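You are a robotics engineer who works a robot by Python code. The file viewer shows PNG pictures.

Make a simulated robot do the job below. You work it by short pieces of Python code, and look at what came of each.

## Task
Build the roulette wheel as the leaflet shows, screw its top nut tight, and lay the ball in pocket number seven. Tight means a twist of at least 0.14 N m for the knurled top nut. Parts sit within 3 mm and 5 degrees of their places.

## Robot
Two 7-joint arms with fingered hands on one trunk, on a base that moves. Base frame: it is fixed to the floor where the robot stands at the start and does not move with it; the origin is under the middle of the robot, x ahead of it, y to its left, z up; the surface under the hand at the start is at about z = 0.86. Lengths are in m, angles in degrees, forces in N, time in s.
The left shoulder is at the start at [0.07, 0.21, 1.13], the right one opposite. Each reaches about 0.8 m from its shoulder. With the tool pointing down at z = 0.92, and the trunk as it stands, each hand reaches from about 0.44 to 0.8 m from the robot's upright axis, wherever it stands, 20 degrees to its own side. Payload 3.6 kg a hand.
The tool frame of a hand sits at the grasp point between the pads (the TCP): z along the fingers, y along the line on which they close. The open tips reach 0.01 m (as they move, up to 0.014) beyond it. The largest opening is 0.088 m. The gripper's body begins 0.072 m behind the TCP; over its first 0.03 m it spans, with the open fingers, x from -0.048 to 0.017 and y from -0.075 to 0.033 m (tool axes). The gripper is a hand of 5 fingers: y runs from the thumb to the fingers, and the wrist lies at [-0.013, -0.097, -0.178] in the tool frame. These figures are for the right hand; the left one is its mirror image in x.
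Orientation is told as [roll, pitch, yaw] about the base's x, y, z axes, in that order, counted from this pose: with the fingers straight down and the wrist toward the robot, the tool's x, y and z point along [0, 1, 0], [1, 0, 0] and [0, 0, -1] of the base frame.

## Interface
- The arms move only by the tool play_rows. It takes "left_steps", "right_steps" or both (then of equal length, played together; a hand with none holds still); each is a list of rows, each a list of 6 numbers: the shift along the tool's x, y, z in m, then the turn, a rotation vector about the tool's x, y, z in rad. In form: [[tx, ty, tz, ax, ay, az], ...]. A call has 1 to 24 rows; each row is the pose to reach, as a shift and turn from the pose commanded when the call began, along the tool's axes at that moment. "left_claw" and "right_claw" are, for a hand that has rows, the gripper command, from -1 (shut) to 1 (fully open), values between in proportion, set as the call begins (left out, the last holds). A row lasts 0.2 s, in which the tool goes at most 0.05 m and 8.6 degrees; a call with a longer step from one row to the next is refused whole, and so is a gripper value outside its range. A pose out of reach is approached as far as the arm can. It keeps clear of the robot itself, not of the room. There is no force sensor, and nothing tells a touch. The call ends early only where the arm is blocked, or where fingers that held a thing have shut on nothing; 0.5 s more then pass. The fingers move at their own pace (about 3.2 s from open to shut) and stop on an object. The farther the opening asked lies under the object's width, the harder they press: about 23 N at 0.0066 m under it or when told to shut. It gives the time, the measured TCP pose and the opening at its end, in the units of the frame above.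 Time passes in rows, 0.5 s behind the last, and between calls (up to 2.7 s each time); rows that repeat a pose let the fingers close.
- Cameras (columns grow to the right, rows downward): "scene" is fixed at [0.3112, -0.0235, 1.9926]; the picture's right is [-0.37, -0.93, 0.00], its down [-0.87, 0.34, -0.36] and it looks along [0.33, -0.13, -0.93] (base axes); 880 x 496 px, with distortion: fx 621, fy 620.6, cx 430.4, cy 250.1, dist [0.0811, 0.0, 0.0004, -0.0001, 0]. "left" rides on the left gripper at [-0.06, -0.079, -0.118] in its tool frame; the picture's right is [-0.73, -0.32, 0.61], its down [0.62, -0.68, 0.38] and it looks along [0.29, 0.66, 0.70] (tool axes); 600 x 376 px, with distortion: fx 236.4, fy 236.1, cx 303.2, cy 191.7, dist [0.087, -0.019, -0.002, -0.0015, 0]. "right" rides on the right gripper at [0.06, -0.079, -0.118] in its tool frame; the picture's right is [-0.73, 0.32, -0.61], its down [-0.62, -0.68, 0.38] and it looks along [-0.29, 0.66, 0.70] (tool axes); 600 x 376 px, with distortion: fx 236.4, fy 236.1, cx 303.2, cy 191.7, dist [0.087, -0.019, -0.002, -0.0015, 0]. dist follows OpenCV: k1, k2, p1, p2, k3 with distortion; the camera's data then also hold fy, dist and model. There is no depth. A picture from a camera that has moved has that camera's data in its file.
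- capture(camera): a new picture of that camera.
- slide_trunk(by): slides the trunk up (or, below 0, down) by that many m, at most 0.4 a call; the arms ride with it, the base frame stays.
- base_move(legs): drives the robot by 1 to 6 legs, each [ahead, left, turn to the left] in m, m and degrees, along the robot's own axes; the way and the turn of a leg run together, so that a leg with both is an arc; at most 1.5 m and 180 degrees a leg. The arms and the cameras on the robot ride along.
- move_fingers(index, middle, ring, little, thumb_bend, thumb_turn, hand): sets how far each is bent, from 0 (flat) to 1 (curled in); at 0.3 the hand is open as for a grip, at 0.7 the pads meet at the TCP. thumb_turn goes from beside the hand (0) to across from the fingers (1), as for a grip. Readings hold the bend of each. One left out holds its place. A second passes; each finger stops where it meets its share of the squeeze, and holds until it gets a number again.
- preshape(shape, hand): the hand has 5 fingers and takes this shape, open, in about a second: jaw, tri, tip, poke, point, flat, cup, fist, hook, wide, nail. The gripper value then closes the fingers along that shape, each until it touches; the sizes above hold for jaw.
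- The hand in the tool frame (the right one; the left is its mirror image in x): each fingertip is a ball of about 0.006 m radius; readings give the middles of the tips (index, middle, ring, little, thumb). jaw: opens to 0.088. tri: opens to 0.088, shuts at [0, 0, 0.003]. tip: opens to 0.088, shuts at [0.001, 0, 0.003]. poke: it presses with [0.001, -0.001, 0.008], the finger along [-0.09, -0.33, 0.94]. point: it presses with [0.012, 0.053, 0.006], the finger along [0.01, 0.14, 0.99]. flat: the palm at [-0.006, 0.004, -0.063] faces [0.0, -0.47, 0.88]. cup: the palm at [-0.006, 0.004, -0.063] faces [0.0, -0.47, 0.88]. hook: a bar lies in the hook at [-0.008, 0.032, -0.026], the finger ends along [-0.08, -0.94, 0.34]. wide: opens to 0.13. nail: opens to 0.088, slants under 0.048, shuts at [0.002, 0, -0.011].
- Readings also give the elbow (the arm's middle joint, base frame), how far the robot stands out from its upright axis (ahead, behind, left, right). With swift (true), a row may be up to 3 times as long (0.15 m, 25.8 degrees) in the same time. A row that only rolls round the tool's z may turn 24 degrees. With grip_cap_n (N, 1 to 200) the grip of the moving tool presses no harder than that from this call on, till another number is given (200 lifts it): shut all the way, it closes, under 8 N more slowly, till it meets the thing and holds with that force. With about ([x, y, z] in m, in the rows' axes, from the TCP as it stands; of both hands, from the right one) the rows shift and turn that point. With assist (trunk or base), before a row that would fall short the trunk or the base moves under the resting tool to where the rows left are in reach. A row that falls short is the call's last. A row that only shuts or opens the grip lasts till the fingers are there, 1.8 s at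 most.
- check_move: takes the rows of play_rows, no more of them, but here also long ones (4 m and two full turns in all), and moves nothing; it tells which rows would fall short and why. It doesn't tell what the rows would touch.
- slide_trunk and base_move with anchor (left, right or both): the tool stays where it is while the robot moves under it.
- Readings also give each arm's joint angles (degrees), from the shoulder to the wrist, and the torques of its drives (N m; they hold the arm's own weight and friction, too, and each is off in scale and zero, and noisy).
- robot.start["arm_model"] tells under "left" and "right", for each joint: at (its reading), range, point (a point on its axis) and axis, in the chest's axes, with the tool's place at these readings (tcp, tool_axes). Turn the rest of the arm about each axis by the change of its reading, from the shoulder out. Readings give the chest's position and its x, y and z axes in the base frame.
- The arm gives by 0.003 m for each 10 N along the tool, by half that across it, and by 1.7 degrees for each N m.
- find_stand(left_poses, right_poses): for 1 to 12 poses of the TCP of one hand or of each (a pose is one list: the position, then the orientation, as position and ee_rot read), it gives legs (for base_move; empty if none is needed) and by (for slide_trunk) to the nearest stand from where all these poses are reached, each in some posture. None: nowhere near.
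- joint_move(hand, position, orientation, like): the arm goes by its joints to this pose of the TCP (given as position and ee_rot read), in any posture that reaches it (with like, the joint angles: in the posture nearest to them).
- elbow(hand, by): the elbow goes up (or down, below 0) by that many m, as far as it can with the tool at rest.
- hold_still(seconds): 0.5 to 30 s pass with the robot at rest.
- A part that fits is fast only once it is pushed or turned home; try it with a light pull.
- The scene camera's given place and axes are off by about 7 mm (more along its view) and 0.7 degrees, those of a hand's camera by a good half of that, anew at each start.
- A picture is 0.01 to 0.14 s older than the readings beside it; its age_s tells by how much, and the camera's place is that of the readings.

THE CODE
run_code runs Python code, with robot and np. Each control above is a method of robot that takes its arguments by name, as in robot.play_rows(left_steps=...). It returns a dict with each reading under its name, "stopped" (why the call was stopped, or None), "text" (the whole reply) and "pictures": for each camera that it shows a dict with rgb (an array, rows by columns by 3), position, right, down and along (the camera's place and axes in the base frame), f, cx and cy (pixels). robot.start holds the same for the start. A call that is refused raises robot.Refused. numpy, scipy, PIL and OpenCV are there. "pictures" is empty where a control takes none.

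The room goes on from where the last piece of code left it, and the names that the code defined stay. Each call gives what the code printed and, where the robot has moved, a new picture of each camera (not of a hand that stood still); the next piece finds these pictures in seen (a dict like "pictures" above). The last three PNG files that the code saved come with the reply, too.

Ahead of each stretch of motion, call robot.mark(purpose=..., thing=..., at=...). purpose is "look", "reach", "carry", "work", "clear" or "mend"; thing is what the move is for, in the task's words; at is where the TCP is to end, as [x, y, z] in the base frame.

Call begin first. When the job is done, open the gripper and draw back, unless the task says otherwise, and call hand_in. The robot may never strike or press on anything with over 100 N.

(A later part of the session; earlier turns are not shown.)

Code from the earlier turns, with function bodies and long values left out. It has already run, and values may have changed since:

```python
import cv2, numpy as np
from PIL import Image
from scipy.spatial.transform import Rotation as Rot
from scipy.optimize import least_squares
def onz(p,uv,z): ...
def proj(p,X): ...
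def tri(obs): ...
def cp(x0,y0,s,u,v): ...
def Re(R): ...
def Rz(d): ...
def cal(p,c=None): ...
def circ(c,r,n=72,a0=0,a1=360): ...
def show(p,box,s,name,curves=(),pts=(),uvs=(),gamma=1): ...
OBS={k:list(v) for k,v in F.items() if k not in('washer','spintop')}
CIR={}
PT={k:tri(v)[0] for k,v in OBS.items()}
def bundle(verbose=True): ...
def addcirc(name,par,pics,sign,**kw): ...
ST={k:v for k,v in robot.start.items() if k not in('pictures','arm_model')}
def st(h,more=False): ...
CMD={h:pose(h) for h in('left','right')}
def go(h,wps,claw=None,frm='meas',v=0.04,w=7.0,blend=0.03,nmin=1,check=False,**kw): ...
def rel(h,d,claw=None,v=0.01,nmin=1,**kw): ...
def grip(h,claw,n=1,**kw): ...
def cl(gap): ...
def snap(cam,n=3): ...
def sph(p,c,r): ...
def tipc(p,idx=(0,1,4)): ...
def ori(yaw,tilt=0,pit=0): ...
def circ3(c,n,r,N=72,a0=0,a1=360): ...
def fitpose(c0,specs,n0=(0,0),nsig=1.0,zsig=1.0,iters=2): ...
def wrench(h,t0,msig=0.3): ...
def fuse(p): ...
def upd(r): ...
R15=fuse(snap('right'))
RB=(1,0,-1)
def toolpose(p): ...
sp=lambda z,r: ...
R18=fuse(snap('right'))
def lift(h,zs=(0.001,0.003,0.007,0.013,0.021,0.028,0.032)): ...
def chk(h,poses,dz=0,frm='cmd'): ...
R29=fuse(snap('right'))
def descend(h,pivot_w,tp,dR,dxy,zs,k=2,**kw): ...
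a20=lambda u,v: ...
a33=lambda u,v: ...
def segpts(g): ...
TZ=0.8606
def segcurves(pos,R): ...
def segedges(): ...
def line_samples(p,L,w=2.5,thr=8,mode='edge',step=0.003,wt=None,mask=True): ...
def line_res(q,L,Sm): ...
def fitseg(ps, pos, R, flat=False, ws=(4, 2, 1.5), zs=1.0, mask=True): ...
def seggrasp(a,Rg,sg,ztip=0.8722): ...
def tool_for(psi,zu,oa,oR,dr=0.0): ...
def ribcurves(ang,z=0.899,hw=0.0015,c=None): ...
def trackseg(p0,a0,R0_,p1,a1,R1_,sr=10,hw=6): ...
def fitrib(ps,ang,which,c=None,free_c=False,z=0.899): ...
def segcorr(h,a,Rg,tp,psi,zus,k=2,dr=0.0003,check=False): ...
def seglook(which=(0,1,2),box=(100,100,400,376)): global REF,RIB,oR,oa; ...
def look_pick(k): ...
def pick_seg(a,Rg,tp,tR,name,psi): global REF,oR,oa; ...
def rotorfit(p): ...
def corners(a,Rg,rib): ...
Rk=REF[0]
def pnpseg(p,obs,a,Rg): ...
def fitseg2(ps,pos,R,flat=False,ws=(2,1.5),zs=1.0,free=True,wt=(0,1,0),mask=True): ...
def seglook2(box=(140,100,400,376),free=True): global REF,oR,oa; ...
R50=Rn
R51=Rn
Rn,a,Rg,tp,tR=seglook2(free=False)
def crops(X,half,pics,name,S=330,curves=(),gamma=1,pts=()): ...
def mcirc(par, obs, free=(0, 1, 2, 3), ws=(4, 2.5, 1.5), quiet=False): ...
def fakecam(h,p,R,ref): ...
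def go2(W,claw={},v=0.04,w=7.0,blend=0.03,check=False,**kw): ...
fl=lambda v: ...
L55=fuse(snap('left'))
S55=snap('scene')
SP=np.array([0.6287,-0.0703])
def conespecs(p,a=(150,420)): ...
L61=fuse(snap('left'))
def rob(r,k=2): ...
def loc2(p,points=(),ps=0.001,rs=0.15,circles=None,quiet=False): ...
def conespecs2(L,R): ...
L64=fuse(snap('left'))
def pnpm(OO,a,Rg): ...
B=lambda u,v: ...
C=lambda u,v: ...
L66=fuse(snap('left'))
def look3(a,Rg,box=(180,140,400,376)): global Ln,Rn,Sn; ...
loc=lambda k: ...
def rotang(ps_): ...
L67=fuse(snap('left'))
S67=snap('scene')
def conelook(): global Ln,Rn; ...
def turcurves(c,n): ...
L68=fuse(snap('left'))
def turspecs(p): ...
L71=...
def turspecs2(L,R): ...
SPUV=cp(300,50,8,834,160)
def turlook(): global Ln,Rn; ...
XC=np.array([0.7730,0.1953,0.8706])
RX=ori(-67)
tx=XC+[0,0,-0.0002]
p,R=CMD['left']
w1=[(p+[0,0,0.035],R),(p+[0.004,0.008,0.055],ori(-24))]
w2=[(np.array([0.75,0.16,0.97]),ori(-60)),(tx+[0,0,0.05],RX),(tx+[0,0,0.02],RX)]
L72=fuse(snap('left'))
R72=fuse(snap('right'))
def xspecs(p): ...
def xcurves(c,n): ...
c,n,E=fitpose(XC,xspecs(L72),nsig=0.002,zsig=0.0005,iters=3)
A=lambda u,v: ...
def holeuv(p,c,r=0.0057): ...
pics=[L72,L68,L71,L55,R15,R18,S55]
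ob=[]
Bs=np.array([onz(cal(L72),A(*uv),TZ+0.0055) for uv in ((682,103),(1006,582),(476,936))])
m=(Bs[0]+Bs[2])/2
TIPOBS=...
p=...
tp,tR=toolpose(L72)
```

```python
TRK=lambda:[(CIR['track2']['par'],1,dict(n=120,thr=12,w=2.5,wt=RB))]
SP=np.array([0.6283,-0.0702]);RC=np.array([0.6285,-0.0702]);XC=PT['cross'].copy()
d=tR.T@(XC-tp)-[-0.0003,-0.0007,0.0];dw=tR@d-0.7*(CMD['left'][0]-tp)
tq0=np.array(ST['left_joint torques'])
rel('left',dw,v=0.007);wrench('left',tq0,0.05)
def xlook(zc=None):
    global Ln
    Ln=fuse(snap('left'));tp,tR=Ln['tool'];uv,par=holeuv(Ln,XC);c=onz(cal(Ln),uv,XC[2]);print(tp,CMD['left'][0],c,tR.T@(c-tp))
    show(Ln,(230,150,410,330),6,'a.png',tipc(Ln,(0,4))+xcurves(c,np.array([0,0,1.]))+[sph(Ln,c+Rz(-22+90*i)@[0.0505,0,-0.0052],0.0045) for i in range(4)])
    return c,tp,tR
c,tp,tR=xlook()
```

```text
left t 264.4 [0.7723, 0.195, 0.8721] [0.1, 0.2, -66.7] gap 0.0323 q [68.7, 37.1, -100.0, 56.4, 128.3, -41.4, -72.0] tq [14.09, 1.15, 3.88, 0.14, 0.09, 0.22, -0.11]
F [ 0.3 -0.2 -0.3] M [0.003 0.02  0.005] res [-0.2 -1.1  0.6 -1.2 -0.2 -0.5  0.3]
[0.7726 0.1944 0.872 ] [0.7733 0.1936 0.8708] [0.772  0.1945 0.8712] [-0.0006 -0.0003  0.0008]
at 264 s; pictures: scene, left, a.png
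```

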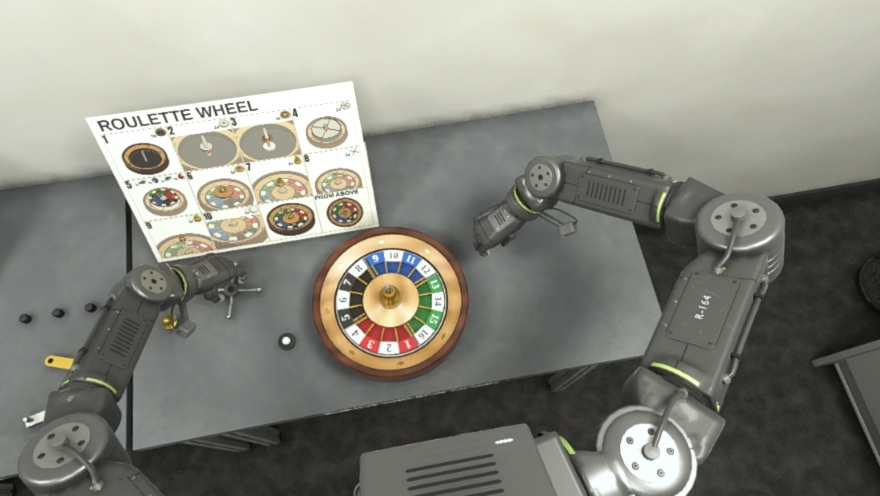

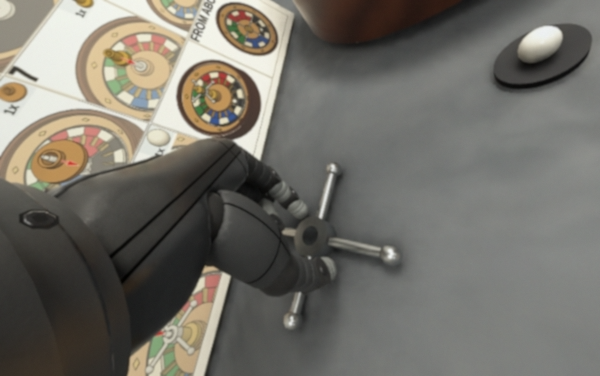

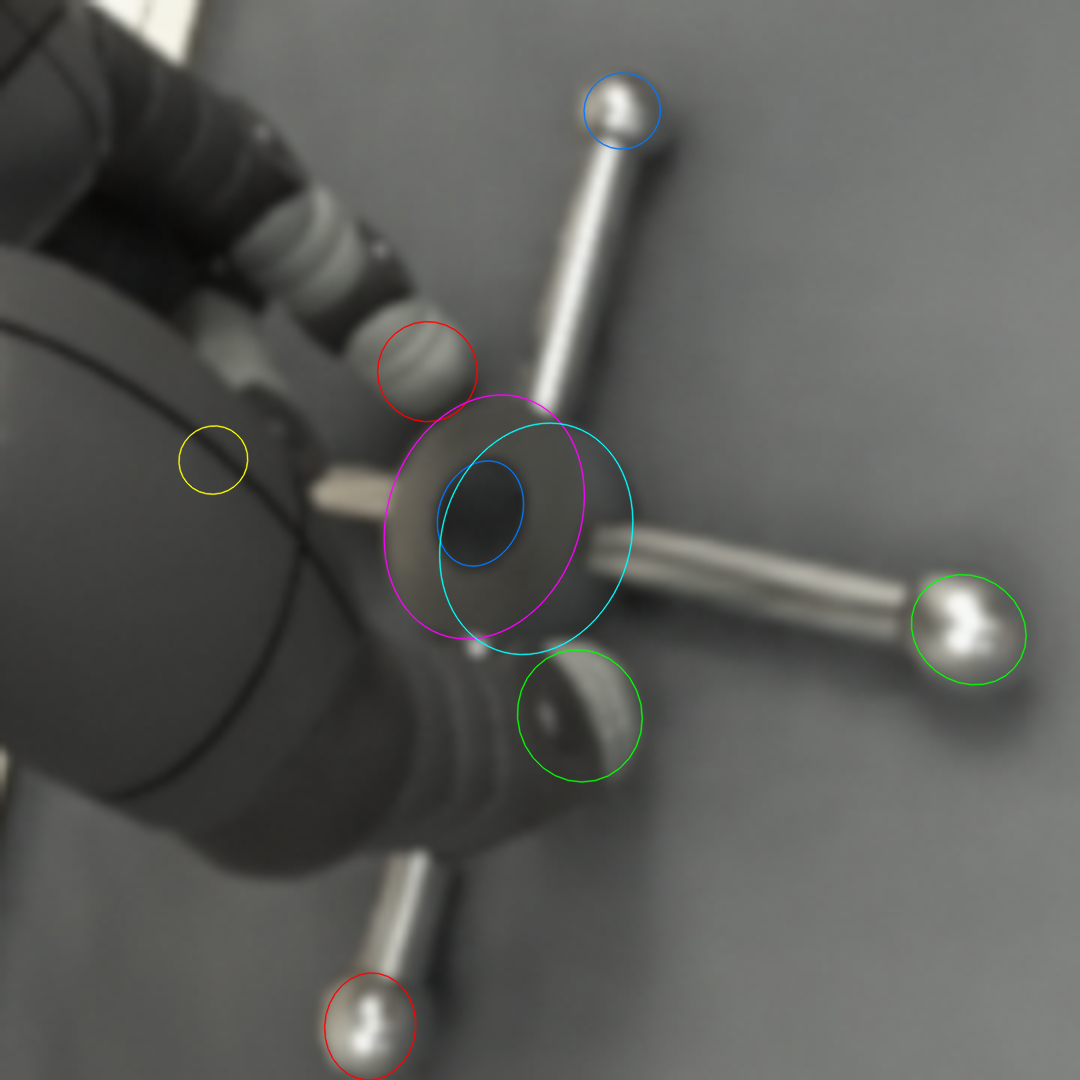

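```python
rel('left',[0,0,-0.0015],v=0.007);wrench('left',tq0,0.05)
grip('left',-1,grip_cap_n=8)
c,tp,tR=xlook();oc=tR.T@(c-tp);L73=Ln
robot.mark(purpose="carry", thing="steel cross", at=fl(np.r_[SP,0.976]))
lift('left',(0.001,0.003,0.006,0.011,0.016,0.02))
L74=fuse(snap('left'));tp,tR=L74['tool'];c=tp+tR@oc
show(L74,(230,150,410,340),6,'b.png',tipc(L74,(0,4))+xcurves(c,np.array([0,0,1.]))+[sph(L74,c+Rz(-22+90*i)@[0.0505,0,-0.0052],0.0045) for i in range(4)])
```

```text
left t 264.9 [0.7721, 0.1943, 0.8696] [0.1, 0.2, -66.7] gap 0.0323 q [68.4, 36.8, -99.8, 56.0, 128.3, -41.3, -72.2] tq [13.9, 0.94, 3.74, 0.08, 0.09, 0.18, -0.08]
F [ 0.4 -0.1  0.1] M [ 0.003  0.005 -0.007] res [-0.4 -0.5  0.7 -0.5 -0.2 -0.3  0. ]
left t 266.3 [0.772, 0.1945, 0.8695] [0.1, 0.2, -66.7] gap 0.0196 q [68.4, 36.9, -99.8, 56.0, 128.3, -41.3, -72.2] tq [14.45, 0.78, 3.85, -0.01, 0.16, 0.14, -0.08]
  tips [[-0.0001, 0.0151, 0.0028], [0.0066, -0.0031, -0.0435], [0.0207, -0.0062, -0.0496], [0.0303, -0.0054, -0.0559], [0.0002, -0.0179, 0.0025]] bend [0.61, 0.97, 0.98, 0.99, 0.6, 1.0] elbow [0.4933, 0.3545, 1.1898] chest [0.187, -0.0207, 1.2917]
[0.7722 0.194  0.8691] [0.7733 0.1936 0.8693] [0.7709 0.195  0.8712] [-0.0008 -0.0014 -0.0021]
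left t 268.1 [0.7714, 0.195, 0.8902] [0.1, 0.2, -66.7] gap 0.0195 q [70.9, 39.1, -100.6, 60.5, 126.4, -41.3, -68.4] tq [15.13, 1.63, 4.54, 0.23, 0.25, 0.1, -0.11]
  tips [[-0.0001, 0.0151, 0.0028], [0.0066, -0.0021, -0.05], [0.0213, -0.005, -0.0537], [0.0307, -0.0043, -0.0596], [0.0002, -0.0179, 0.0025]] bend [0.61, 1.0, 1.0, 1.0, 0.6, 1.0] elbow [0.4888, 0.3604, 1.2029] chest [0.1871, -0.0206, 1.2917]
at 268 s; pictures: scene, left, a.png, b.png
```

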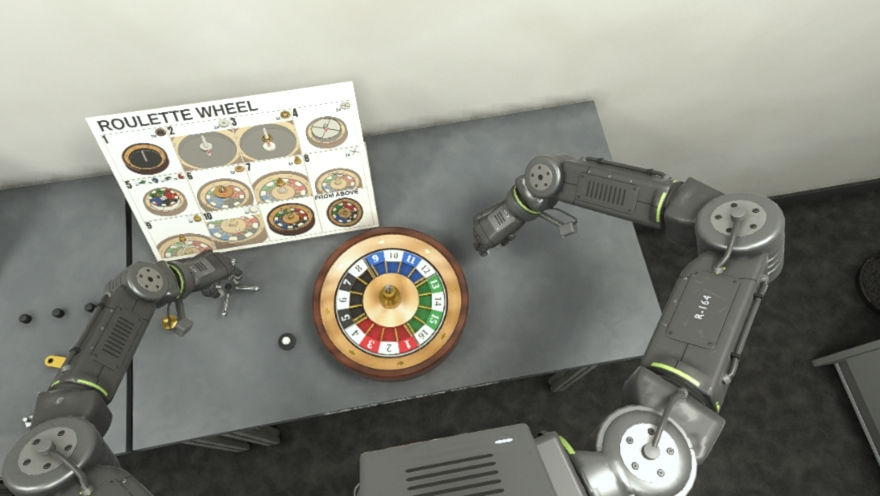

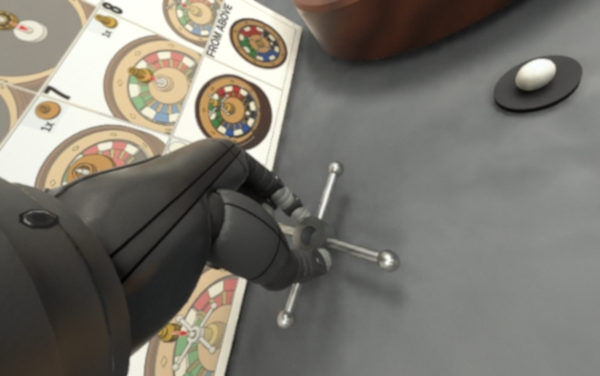

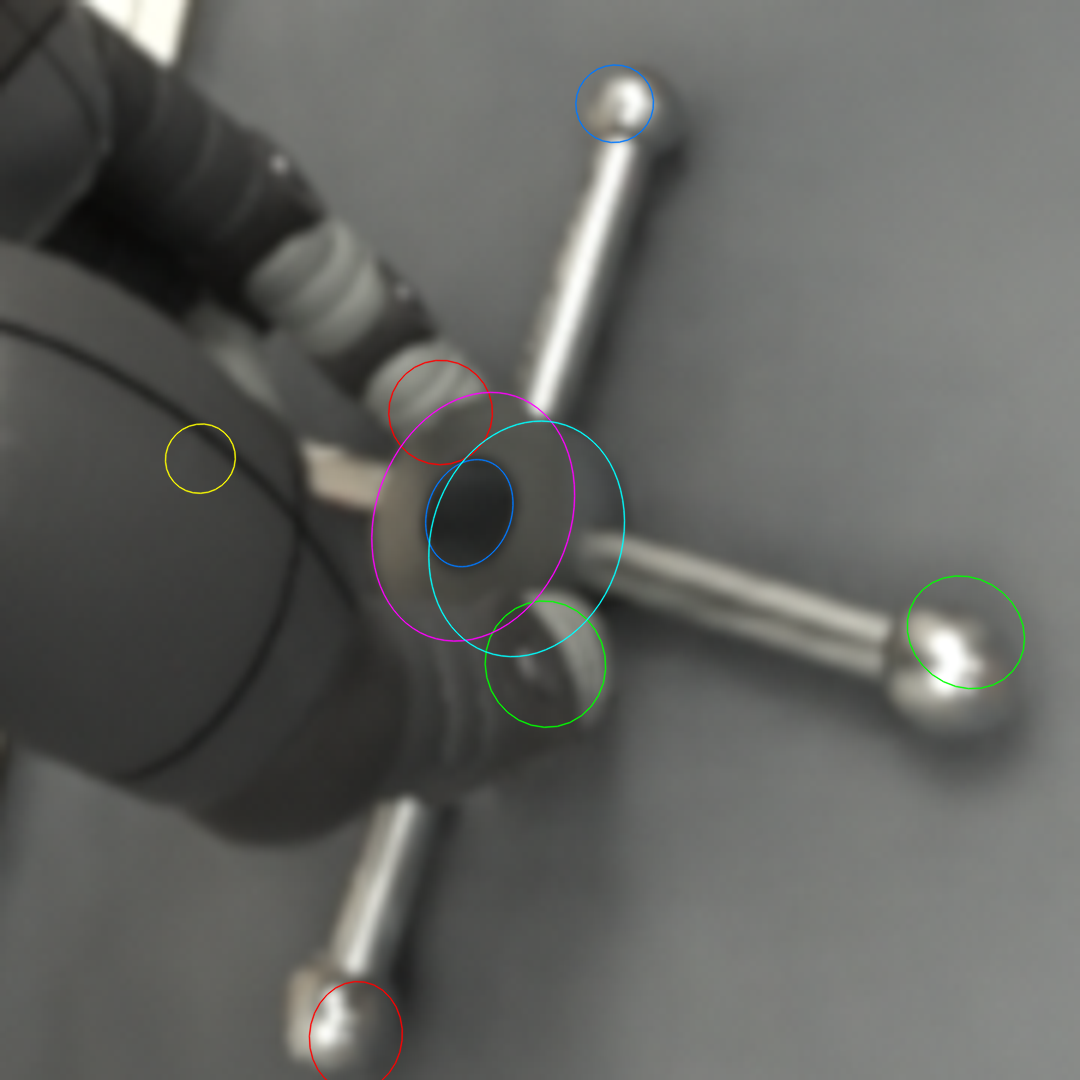

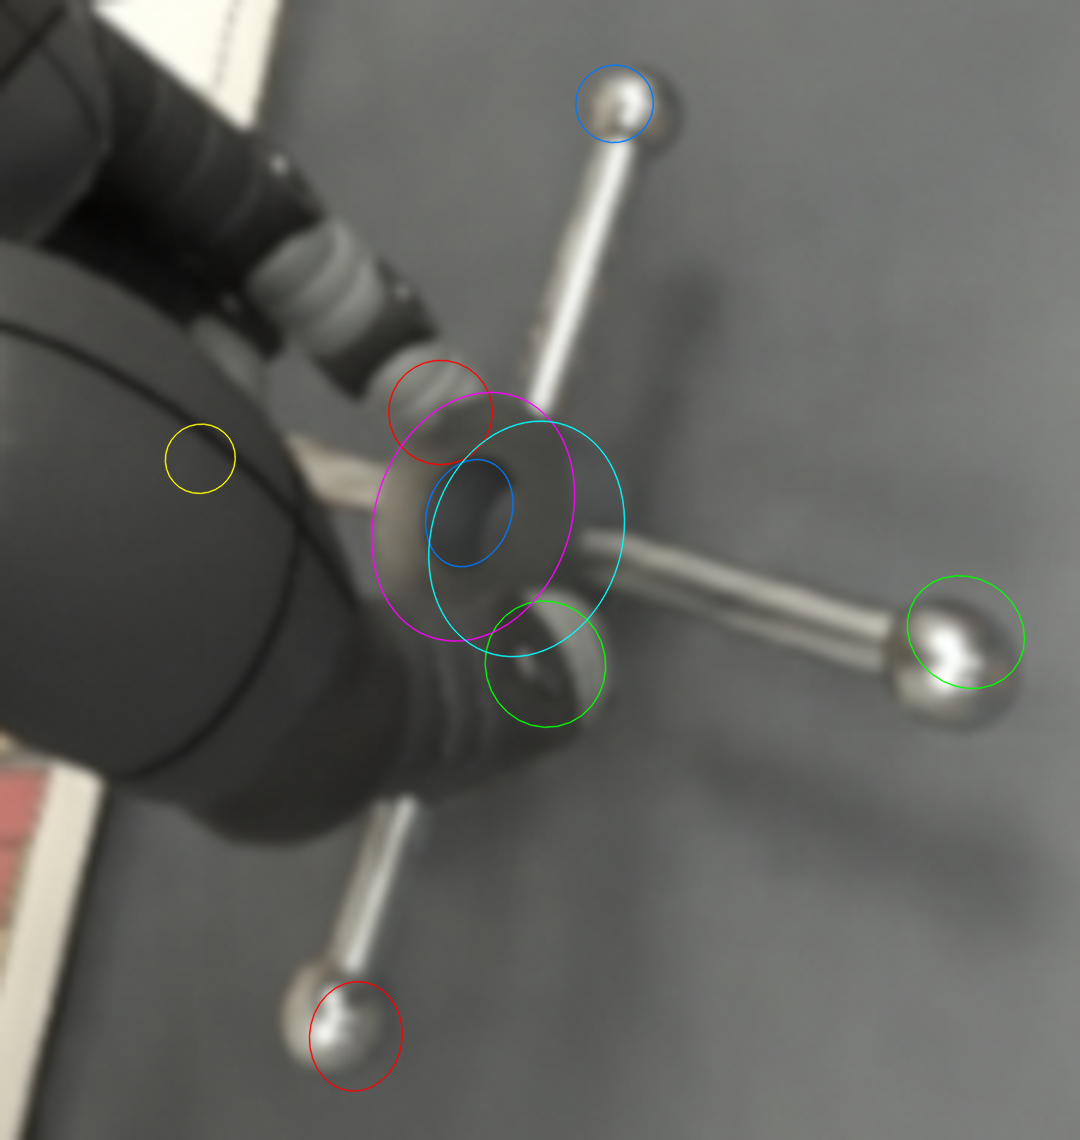

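```python
XM={'h':np.zeros(3)};XM.update({i:Rz(90*i)@[0.0505,0,-0.0052] for i in range(4)})
def pnpx(OO,c,R,zs=0.001):
    D=[(cal(p),np.array([XM[k] for k in o]),np.array(list(o.values()))) for p,o in OO]
    TT=lambda x:(c+x[:3],Rot.from_rotvec(x[3:]).as_matrix()@R)
    def f(x):
        a_,R_=TT(x);return np.concatenate([(proj(q,X@R_.T+a_)-U).ravel()/0.4 for q,X,U in D]+[[x[2]/zs]])
    s=least_squares(f,np.zeros(6),x_scale=[.001]*3+[.02]*3);a_,R_=TT(s.x)
    print('x',a_,np.round(Rot.from_matrix(R_).as_euler('xyz',degrees=True),2),'rms',np.round(np.sqrt((s.fun**2).mean())*.4,2));return a_,R_
A=lambda u,v:cp(230,150,6,u,v)
oX={'h':A(470,513),3:A(641,110),2:A(955,668),1:A(331,1015)}
c,Rx=pnpx([(L74,oX)],c,Rz(-25));oc=tR.T@(c-tp);oRx=tR.T@Rx;print(oc)
def bandang(S,ang):
    Ls=lambda x:[(np.r_[RC+x[1:],0.9063]+Rz(x[0]+22.5*i)@[0.077,0,0],np.r_[RC+x[1:],0.9063]+Rz(x[0]+22.5*i)@[0.096,0,0]) for i in range(16) if i%4]
    x=np.r_[ang,0,0]
    for w in (3,2,1.5):
        sm=line_samples(S,Ls(x),w=w,thr=25,mask=False)
        x=least_squares(lambda x:np.r_[rob(line_res(cal(S),Ls(x),sm)/0.4),x[1:]/0.001],x,x_scale=[1,.001,.001]).x
    print('band',np.round(x[0],2),np.round(x[1:]*1000,1),len(sm));return x[0]
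b0=bandang(S67,10.2);Sn=snap('scene');RIB=10.2+bandang(Sn,10.2)-b0
Rc=Rz(RIB)@oRx.T;print(RIB,Re(Rc))
t1=np.r_[SP,0.9975+0.0105]-Rc@oc+[0.0005,-0.0002,0]
wp=[(np.array([0.755,0.17,0.98]),ori(-62)),(np.array([0.66,-0.015,1.024]),ori(-38)),(t1+[0,0,0.014],Rc),(t1,Rc)]
go('left',wp,frm='cmd',v=0.026,w=5,blend=0.015)
def xlook2():
    global Ln,Rn
    Ln=fuse(snap('left'));tp,tR=loc2(Ln);Rn=fuse(snap('right'));loc2(Rn,points=[(np.r_[SP,0.9915],SPUV)])
    c=tp+tR@oc;Rx=tR@oRx;n=Rx[:,2];print('tcp',tp,'cmd',CMD['left'][0],'top',c,np.round(Rot.from_matrix(Rx).as_euler('xyz',degrees=True),2))
    ax=[sp(0.9915,0.003),sp(0.9665,0.011)]
    for p,box,s,nm in ((Ln,(250,150,430,340),5.5,'a.png'),(Rn,(345,5,475,135),8,'b.png')):
        show(p,box,s,nm,xcurves(c,n)+ax+[sph(p,c+Rx@XM[i],0.0045) for i in range(4)])
    return c,Rx,tp,tR
c,Rx,tp,tR=xlook2()
```

```text
x [0.7701 0.1946 0.8903] [  0.9   -0.19 -25.64] rms 0.18
[-0.0006 -0.0008 -0.0011]
band 10.54 [-0.2 -0.6] 72
band 10.54 [-0.2 -0.6] 72
10.198704906438126 [ -0.7579  -0.2719 -30.8684]
left t 272.0 [0.629, -0.0697, 1.0085] [-0.7, 0.2, -30.9] gap 0.0195 q [90.3, 19.6, -110.4, 114.6, 42.6, -60.0, 82.0] tq [12.76, -1.11, 5.45, 0.39, -0.59, 0.06, -0.03]
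own [-0.09  0.29  0.14] [-0.02  0.01  0.01] sd [0.47 0.56 0.33] n [68] med 0.1
own [-0.15  0.49  0.59] [-0.19 -0.06  0.03] sd [0.63 0.43 0.57] n [66] med 0.3
tcp [ 0.6287 -0.0705  1.0077] cmd [ 0.6298 -0.0703  1.0069] top [ 0.6278 -0.0706  1.0088] [ 0.27  0.27 10.19]
at 272 s; pictures: scene, left, a.png, b.png
```

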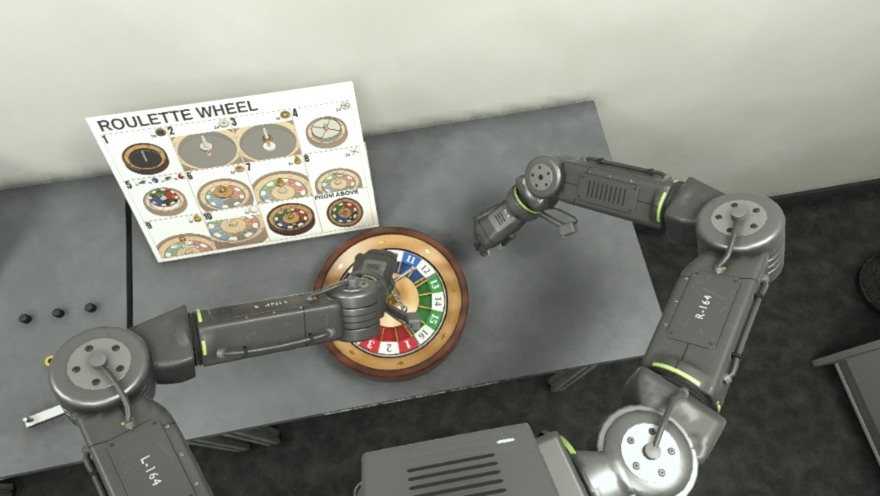

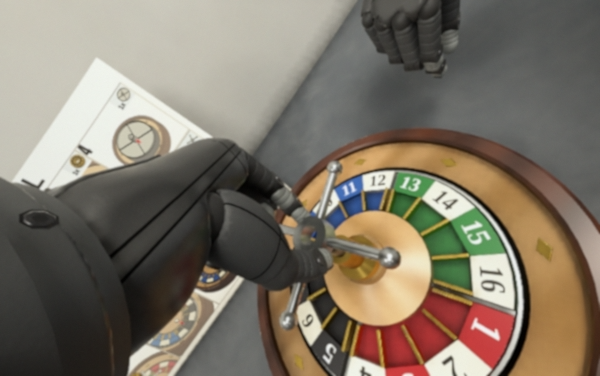

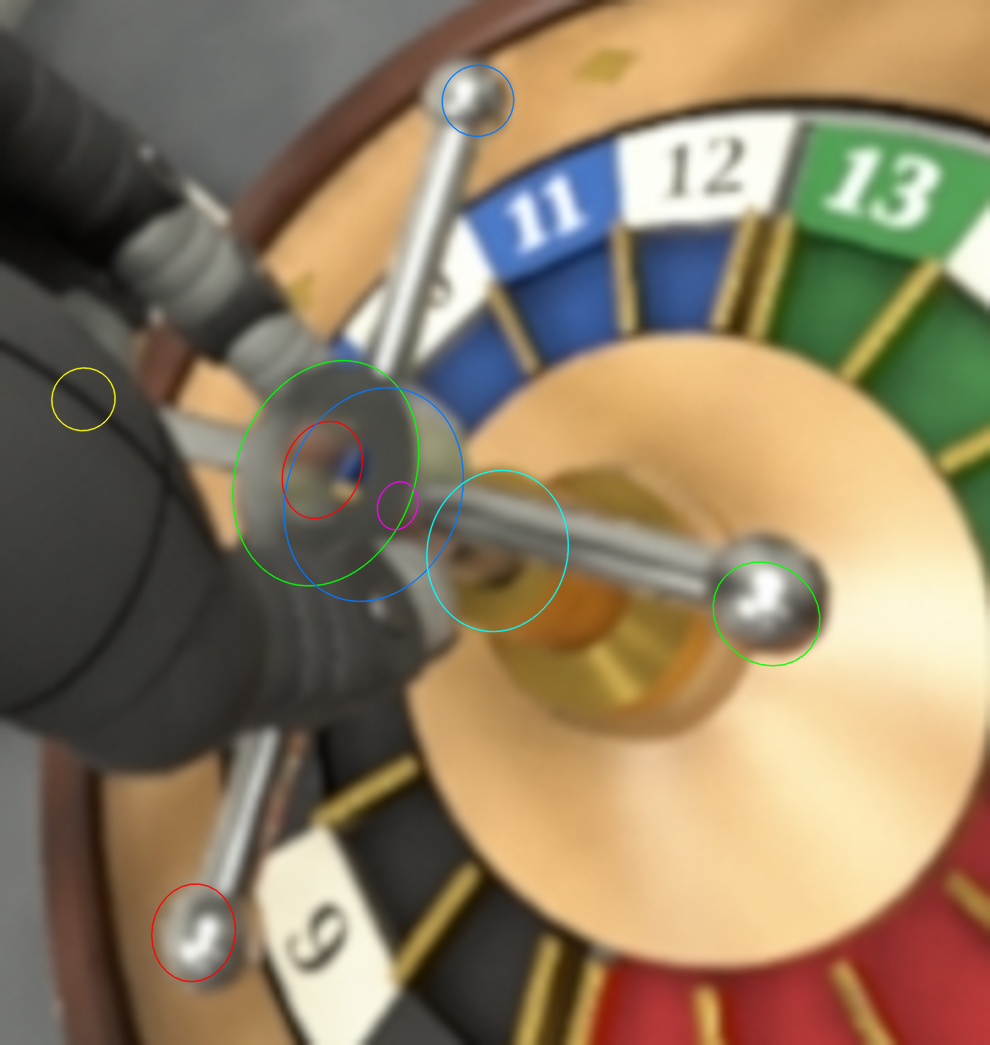

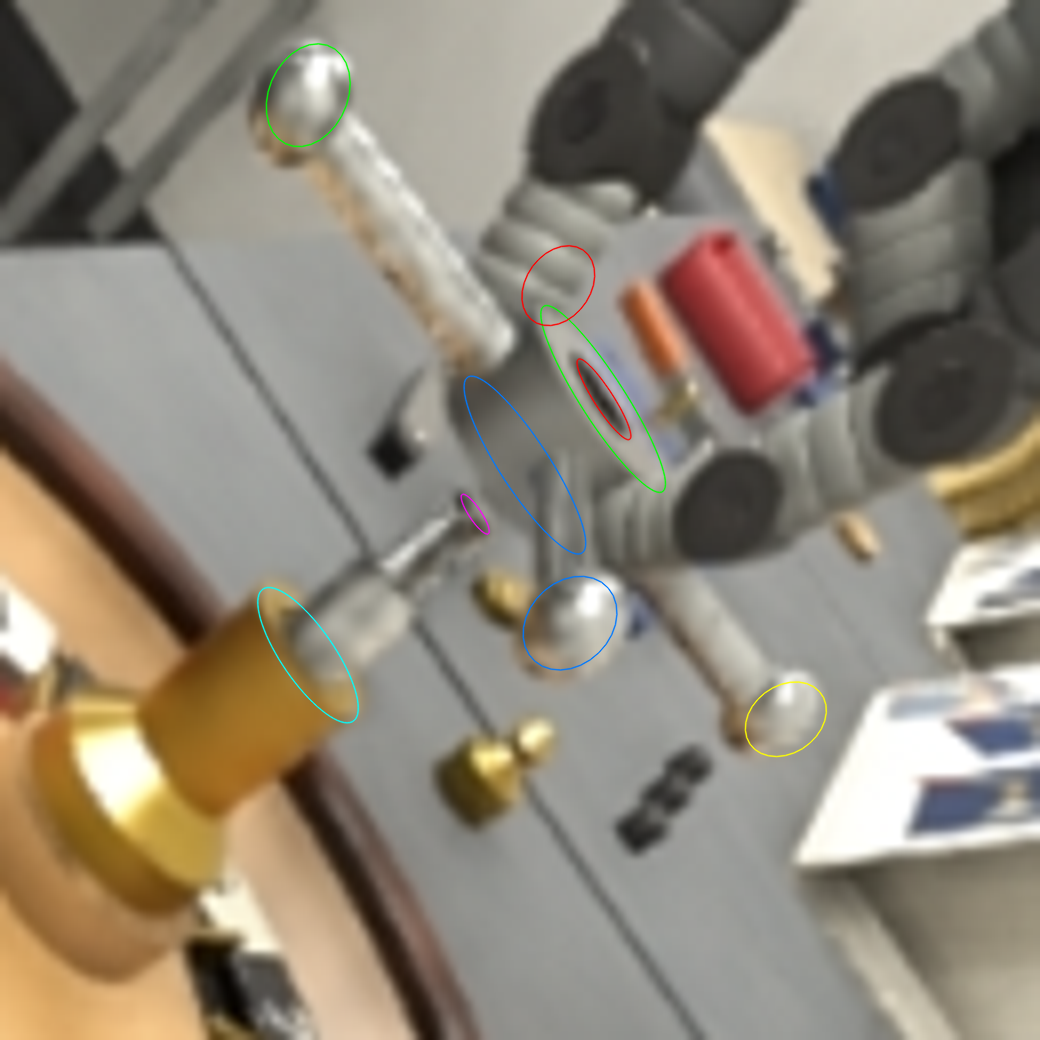

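```python
A=lambda u,v:cp(250,150,5.5,u,v);B=lambda u,v:cp(345,5,8,u,v)
for i in range(4): XM[i][2]=-0.0058
c,Rx=pnpx([(Ln,{'h':A(322,470),3:A(468,97),2:A(770,592),1:A(205,938)}),(Rn,{'h':B(601,399),2:B(301,103),3:B(572,626),0:B(775,712)})],c,Rx,zs=0.002);oc=tR.T@(c-tp);oRx=tR.T@Rx
yw=Rot.from_matrix(Rx).as_euler('xyz',degrees=True)[2]
tq0=np.array(ST['left_joint torques'])
dxy=SP-c[:2]-0.6*(CMD['left'][0]-tp)[:2];print(dxy)
descend('left',c,tp,Rz(RIB-yw),dxy,(0.002,0.005,0.009,0.013,0.016,0.019,0.022,0.025,0.028,0.0298),k=2)
wrench('left',tq0,0.1)
c,Rx,tp,tR=xlook2()
```

```text
x [ 0.6276 -0.0707  1.009 ] [-0.07  0.45 11.94] rms 0.45
[0.     0.0004]
left t 274.2 [0.6295, -0.0712, 0.9784] [-0.5, -0.2, -32.6] gap 0.0194 q [87.2, 19.0, -112.8, 112.2, 38.0, -57.0, 82.0] tq [13.14, -1.75, 4.71, 0.39, -0.52, 0.31, -0.04]
F [-0.3  1.2  2. ] M [ 0.02  -0.032  0.075] res [-4.2  0.9  2.6  0.2 -0.3 -1.  -0.3]
own [ 0.06  0.43 -0.42] [-0.    0.06  0.02] sd [0.41 0.51 0.32] n [69] med 0.1
own [-0.11  0.28  0.71] [-0.22 -0.06  0.02] sd [0.63 0.42 0.57] n [66] med 0.3
tcp [ 0.6302 -0.071   0.9776] cmd [ 0.6298 -0.07    0.9771] top [ 0.6291 -0.0711  0.9789] [-0.2   0.1  10.29]
at 274 s; pictures: scene, left, a.png, b.png
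```

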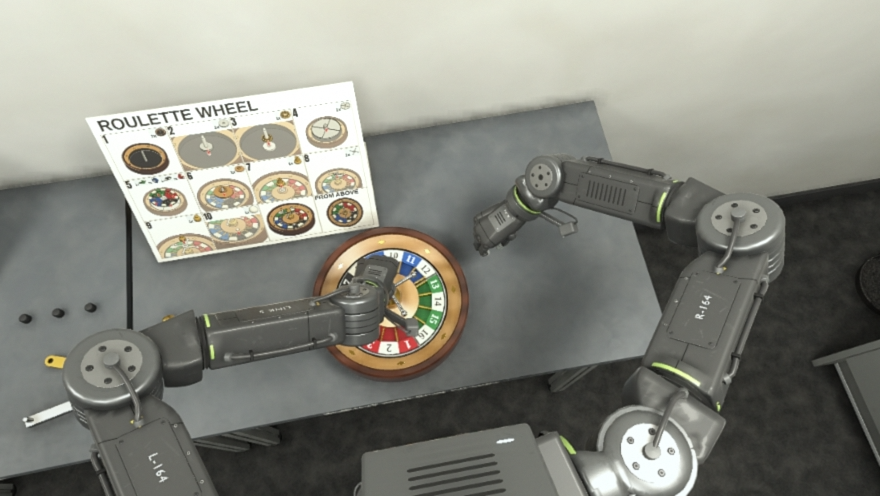

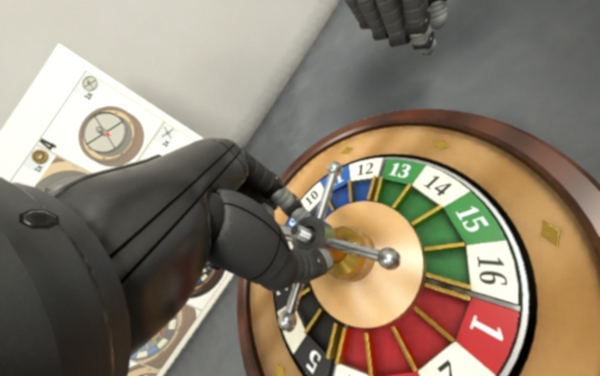

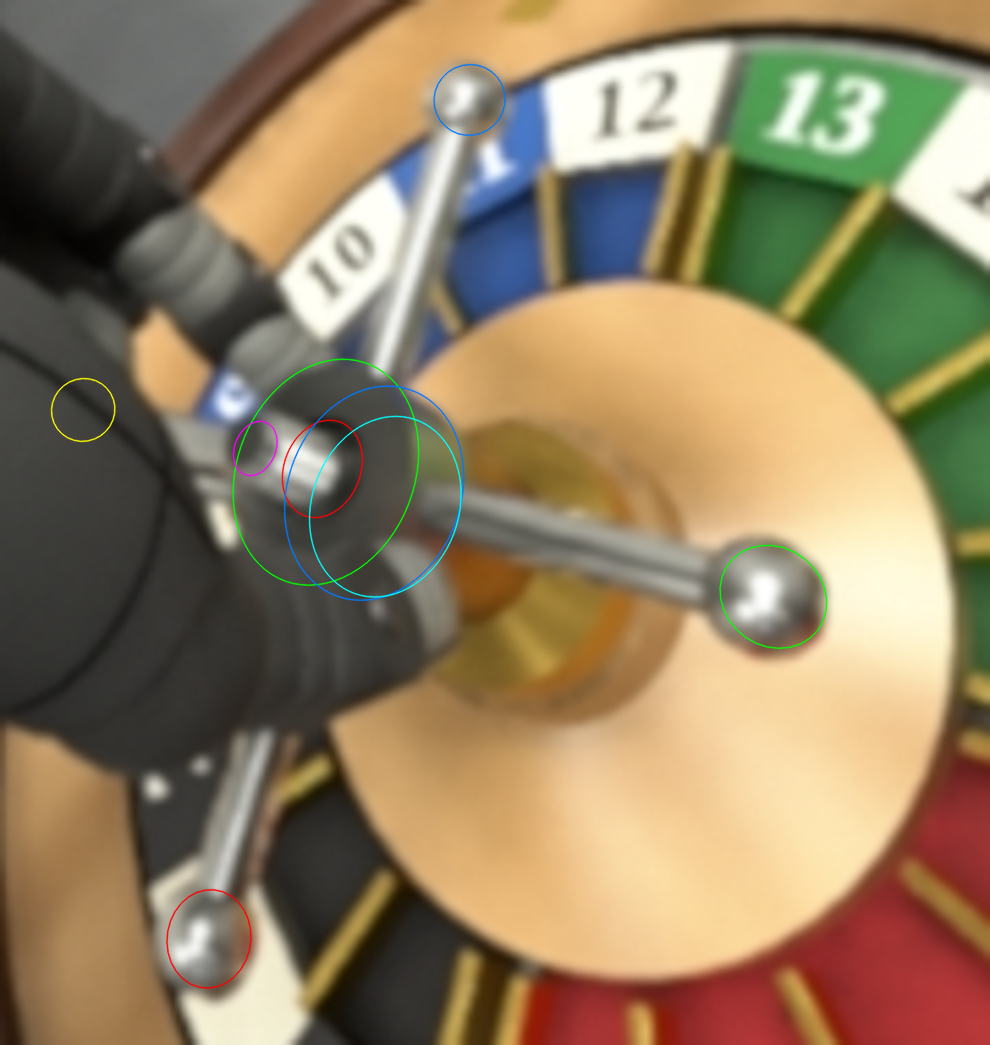

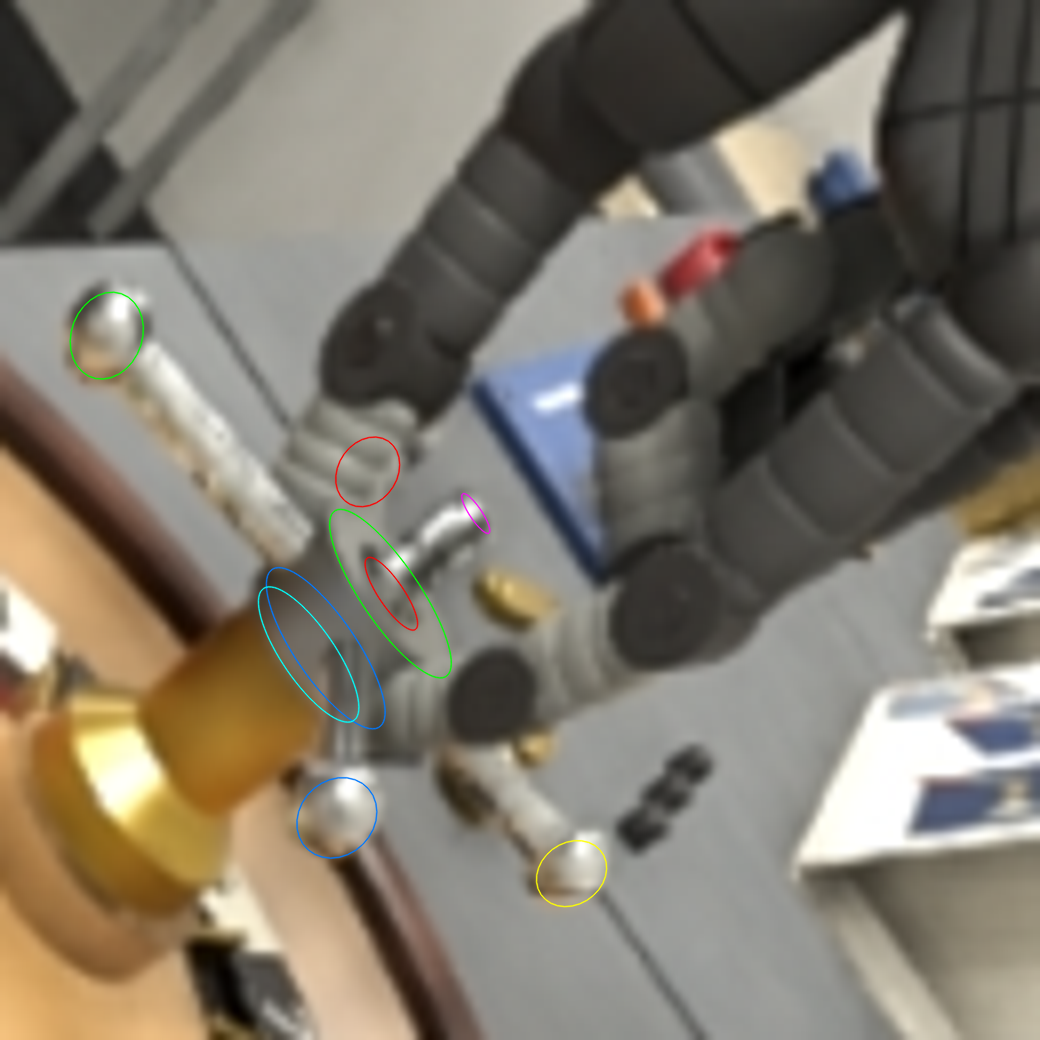

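```python
ob=[(cal(R50),cp(266,12,9.706,1210-990,92)),(cal(R29),cp(120,70,9.706,503-330,80)),(cal(R72),cp(320,50,9,824,430)),(cal(R18),cp(125,0,6.6,168,45))]
print(tri(ob))
Sn=snap('scene')
nb=mcirc(np.r_[onz(cal(S55),cp(155,307,10.312,155,820-660),0.873),0.014],[(S55,-1,dict(wt=RB))],free=(0,1,3),ws=(2,1.5))
NUT=np.r_[nb[:2],TZ]
def nutcurves(p,c,n=np.array([0,0,1.])): return [circ3(c,n,0.014),circ3(c+0.013*n,n,0.014),sph(p,c+0.028*n,0.007)]
ims=[]
for nm in ['R18','R29','R50','R72','L66','L67','S55','L20']:
    p=globals()[nm];crops(NUT+[0,0,0.015],0.026,[nm],'t.png',S=330,curves=nutcurves(p,NUT));ims.append(np.array(Image.open('t.png')))
import os;os.remove('t.png')
Image.fromarray(np.vstack([np.hstack(ims[:4]),np.hstack(ims[4:])])).save('c.png')
p0=np.r_[SP,0.99]
for y1 in (-100,-130,-150,-170,-200): 
    print(y1,end='');chk('left',[(p0,ori(y)) for y in np.linspace(-40,y1,12)])
for y1 in (0,20,40,60,80): 
    print(y1,end='');chk('left',[(p0,ori(y)) for y in np.linspace(-25,y1,12)])
print([ (j['range']) for j in robot.start['arm_model']['left']['joints']] if 'joints' in robot.start['arm_model']['left'] else robot.start['arm_model']['left'])
```

```text
(array([0.7542, 0.3157, 0.8843]), [array([-0.3, -0.3]), array([-0.2,  0.2]), array([ 0.7, -0.2]), array([0.5, 1.1])])
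[0.7525 0.3127 0.873  0.0131] [(66, 0.1)]
R18 (128, 0) 6.875; 
R29 (122, 68) 10.312; 
R50 (269, 11) 10.312; 
R72 (398, 89) 16.5; 
L66 (214, 311) 9.167; 
L67 (214, 312) 9.167; 
S55 (154, 306) 11.0; 
L20 (292, 318) 10.312; 
-100   every row is in reach
-130   every row is in reach
-150   every row is in reach
-170   every row is in reach
-200   left hand would fall short: row 11, 12 (row 11: joint 5, 6 at its end (1 is at the shoulder); short by 0.002 m and 7.0 degrees; no clear posture reaches the last pose from here; it does with the base 0.1 m ahead and 0.0 to the left; it does with the tool turned by [-5.0, -14.0, 0.0] degrees about the base axes; with assist the r
0   every row is in reach
20   every row is in reach
40   every row is in reach
60   every row is in reach
80   left hand would fall short: row 12 (row 12: the arm would meet the robot's body; short by 0.001 m and 6.0 degrees; no clear posture reaches the last pose from here; it does with the base -0.071 m ahead and -0.071 to the left; it does with the tool turned by [-15.0, 3.0, 0.0] degrees about the base axes; with assist the robot loo
{'at': [128.3, 33.16, -99.72, 95.29, 90.19, -80.89, 62.02], 'range': [[-66.0, 170.0], [-23.0, 147.0], [-147.0, 147.0], [2.0, 144.0], [-164.0, 164.0], [-81.0, 81.0], [-172.0, 172.0]], 'point': [[0.0673, 0.1432, 0.0002], [0.0673, 0.2111, 0.0002], [0.1277, 0.2615, 0.048], [0.2838, 0.355, 0.1656], [0.3475, 0.2874, 0.1956], [0.4396, 0.1148, 0.2263], [0.4728, 0.1148, 0.1825]], 'axis': [[0.0, -1.0, 0.0007], [-0.6216, 0.0006, 0.7833], [-0.6557, -0.5474, -0.52], [0.5403, 0.1408, -0.8296], [-0.4646, 0.8719, -0.1547], [-0.7033, -0.4695, -0.5338], [-0.6048, 0.0005, 0.7964]], 'slides': [False, False, False, False, False, False, False], 'tcp': [0.5371, 0.1021, 0.0488], 'tool_axes': [[0.0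, 1.0, -0.0006], [1.0, 0.0, 0.0038], [0.0038, -0.0006, -1.0]]}
at 274 s; pictures: scene, c.png
```

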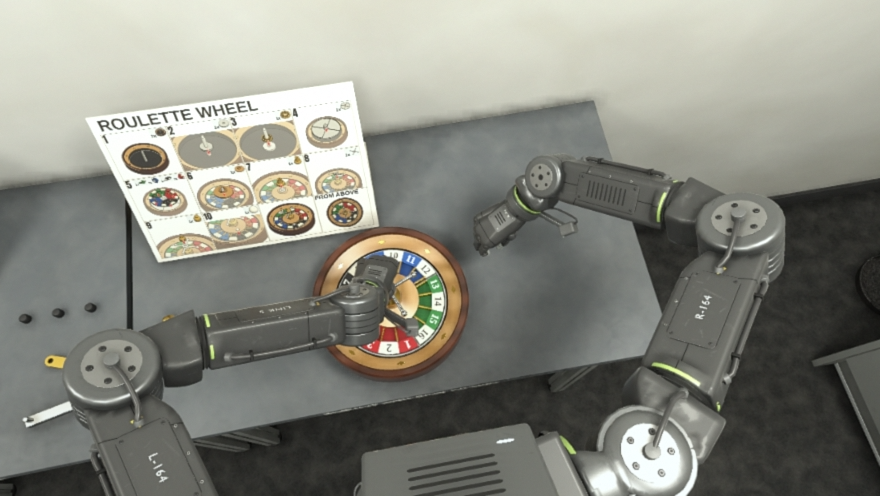

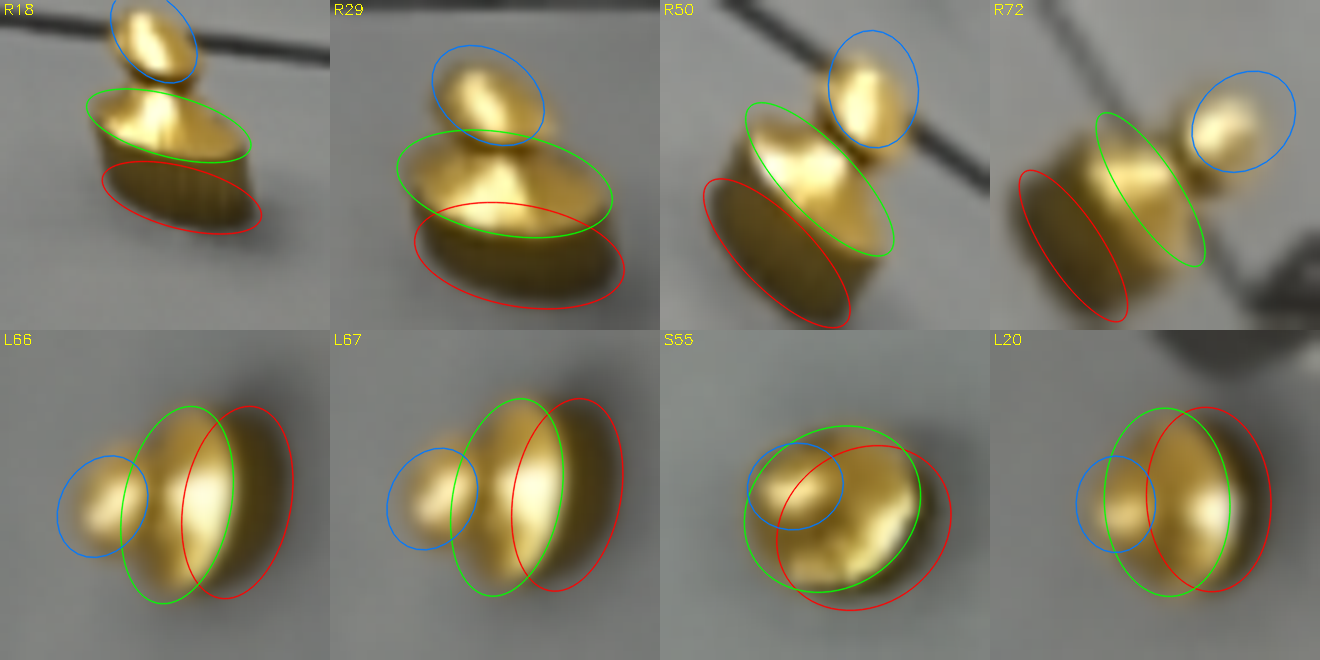

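```python
NUT=np.array([0.7527,0.3122,TZ]);RN=ori(-20);tn=NUT+[0,0,0.0103]
p,R=CMD['left']
w1=[(p+[0,0,0.025],R),(p+[0.004,0.01,0.042],R)]
w2=[(np.array([0.735,0.26,0.98]),RN),(tn+[0,0,0.06],RN),(tn+[0,0,0.024],RN)]
chk('left',w1+w2+[(tn,RN)])
robot.mark(purpose="clear", thing="steel cross", at=fl(w1[-1][0]))
grip('left',cl(0.034))
go('left',w1,frm='cmd',v=0.02,blend=0.008)
robot.mark(purpose="reach", thing="knurled top nut", at=fl(tn))
upd(robot.preshape(shape='tri',hand='left'))
go('left',w2,claw=cl(0.036),frm='cmd',v=0.034,blend=0.02)
L75=fuse(snap('left'));R75=fuse(snap('right'));loc2(R75,points=[(np.r_[SP,0.9915],SPUV)]);S75=snap('scene');st('left',True)
tp,tR=L75['tool'];print(tp,CMD['left'][0])
def nutcurves(p,c,n=np.array([0,0,1.])): return [circ3(c,n,0.013),circ3(c+0.012*n,n,0.013),sph(p,c+0.0255*n,0.007)]
show(L75,(270,180,390,300),9,'a.png',tipc(L75)+nutcurves(L75,NUT))
show(R75,(340,30,440,130),10,'b.png',[sp(0.979,0.013),sp(0.9915,0.003)])
show(S75,(330,240,450,360),8,'c.png',[np.array([np.r_[SP,0.973]+Rz(RIB+90*i)@[0.05,0,0],np.r_[SP,0.973]]) for i in range(4)])
```

```text
every row is in reach
left t 276.3 [0.6296, -0.0714, 0.9782] [-0.5, -0.2, -32.6] gap 0.0334 q [87.2, 19.0, -112.8, 112.1, 37.9, -56.9, 82.0] tq [12.36, -0.36, 4.56, 1.05, -0.55, 0.11, -0.06]
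  tips [[-0.0001, 0.0227, 0.0045], [0.007, -0.0031, -0.0404], [0.0214, -0.0058, -0.046], [0.0315, -0.0064, -0.0523], [0.0008, -0.0243, 0.0034]] bend [0.54, 0.93, 0.95, 0.96, 0.55, 1.0] elbow [0.5497, 0.2643, 1.2644] chest [0.1875, -0.0212, 1.2904]
left t 277.8 [0.6334, -0.0597, 1.0194] [-0.5, -0.2, -32.6] gap 0.0334 q [92.0, 22.2, -110.0, 116.0, 44.2, -58.2, 78.8] tq [13.51, -0.28, 5.1, 0.0, -0.48, 0.2, -0.11]
left t 283.4 [0.7518, 0.3124, 0.8953] [0.1, 0.2, -20.1] gap 0.0362 q [83.4, 55.3, -122.3, 80.9, 79.2, -15.7, 16.9] tq [12.46, 0.0, 4.23, -0.4, -0.21, 0.37, -0.05]
own [-0.06  0.71  0.65] [-0.18 -0.    0.02] sd [0.63 0.41 0.56] n [72] med 0.3
left t 283.4 [0.7518, 0.3124, 0.8953] [0.1, 0.2, -20.1] gap 0.0362 q [83.4, 55.3, -122.3, 80.9, 79.2, -15.7, 16.9] tq [12.46, 0.0, 4.23, -0.4, -0.21, 0.37, -0.05]
  tips [[-0.007, 0.024, 0.0026], [0.0079, 0.0239, 0.0036], [0.0214, -0.0058, -0.046], [0.0315, -0.0064, -0.0523], [0.0011, -0.0249, 0.0031]] bend [0.54, 0.54, 0.95, 0.96, 0.54, 1.0] elbow [0.4437, 0.4318, 1.2557] chest [0.1866, -0.0196, 1.2917]
[0.7526 0.3113 0.8954] [0.7527 0.3122 0.8949]
at 283 s; pictures: scene, left, a.png, b.png, c.png
```

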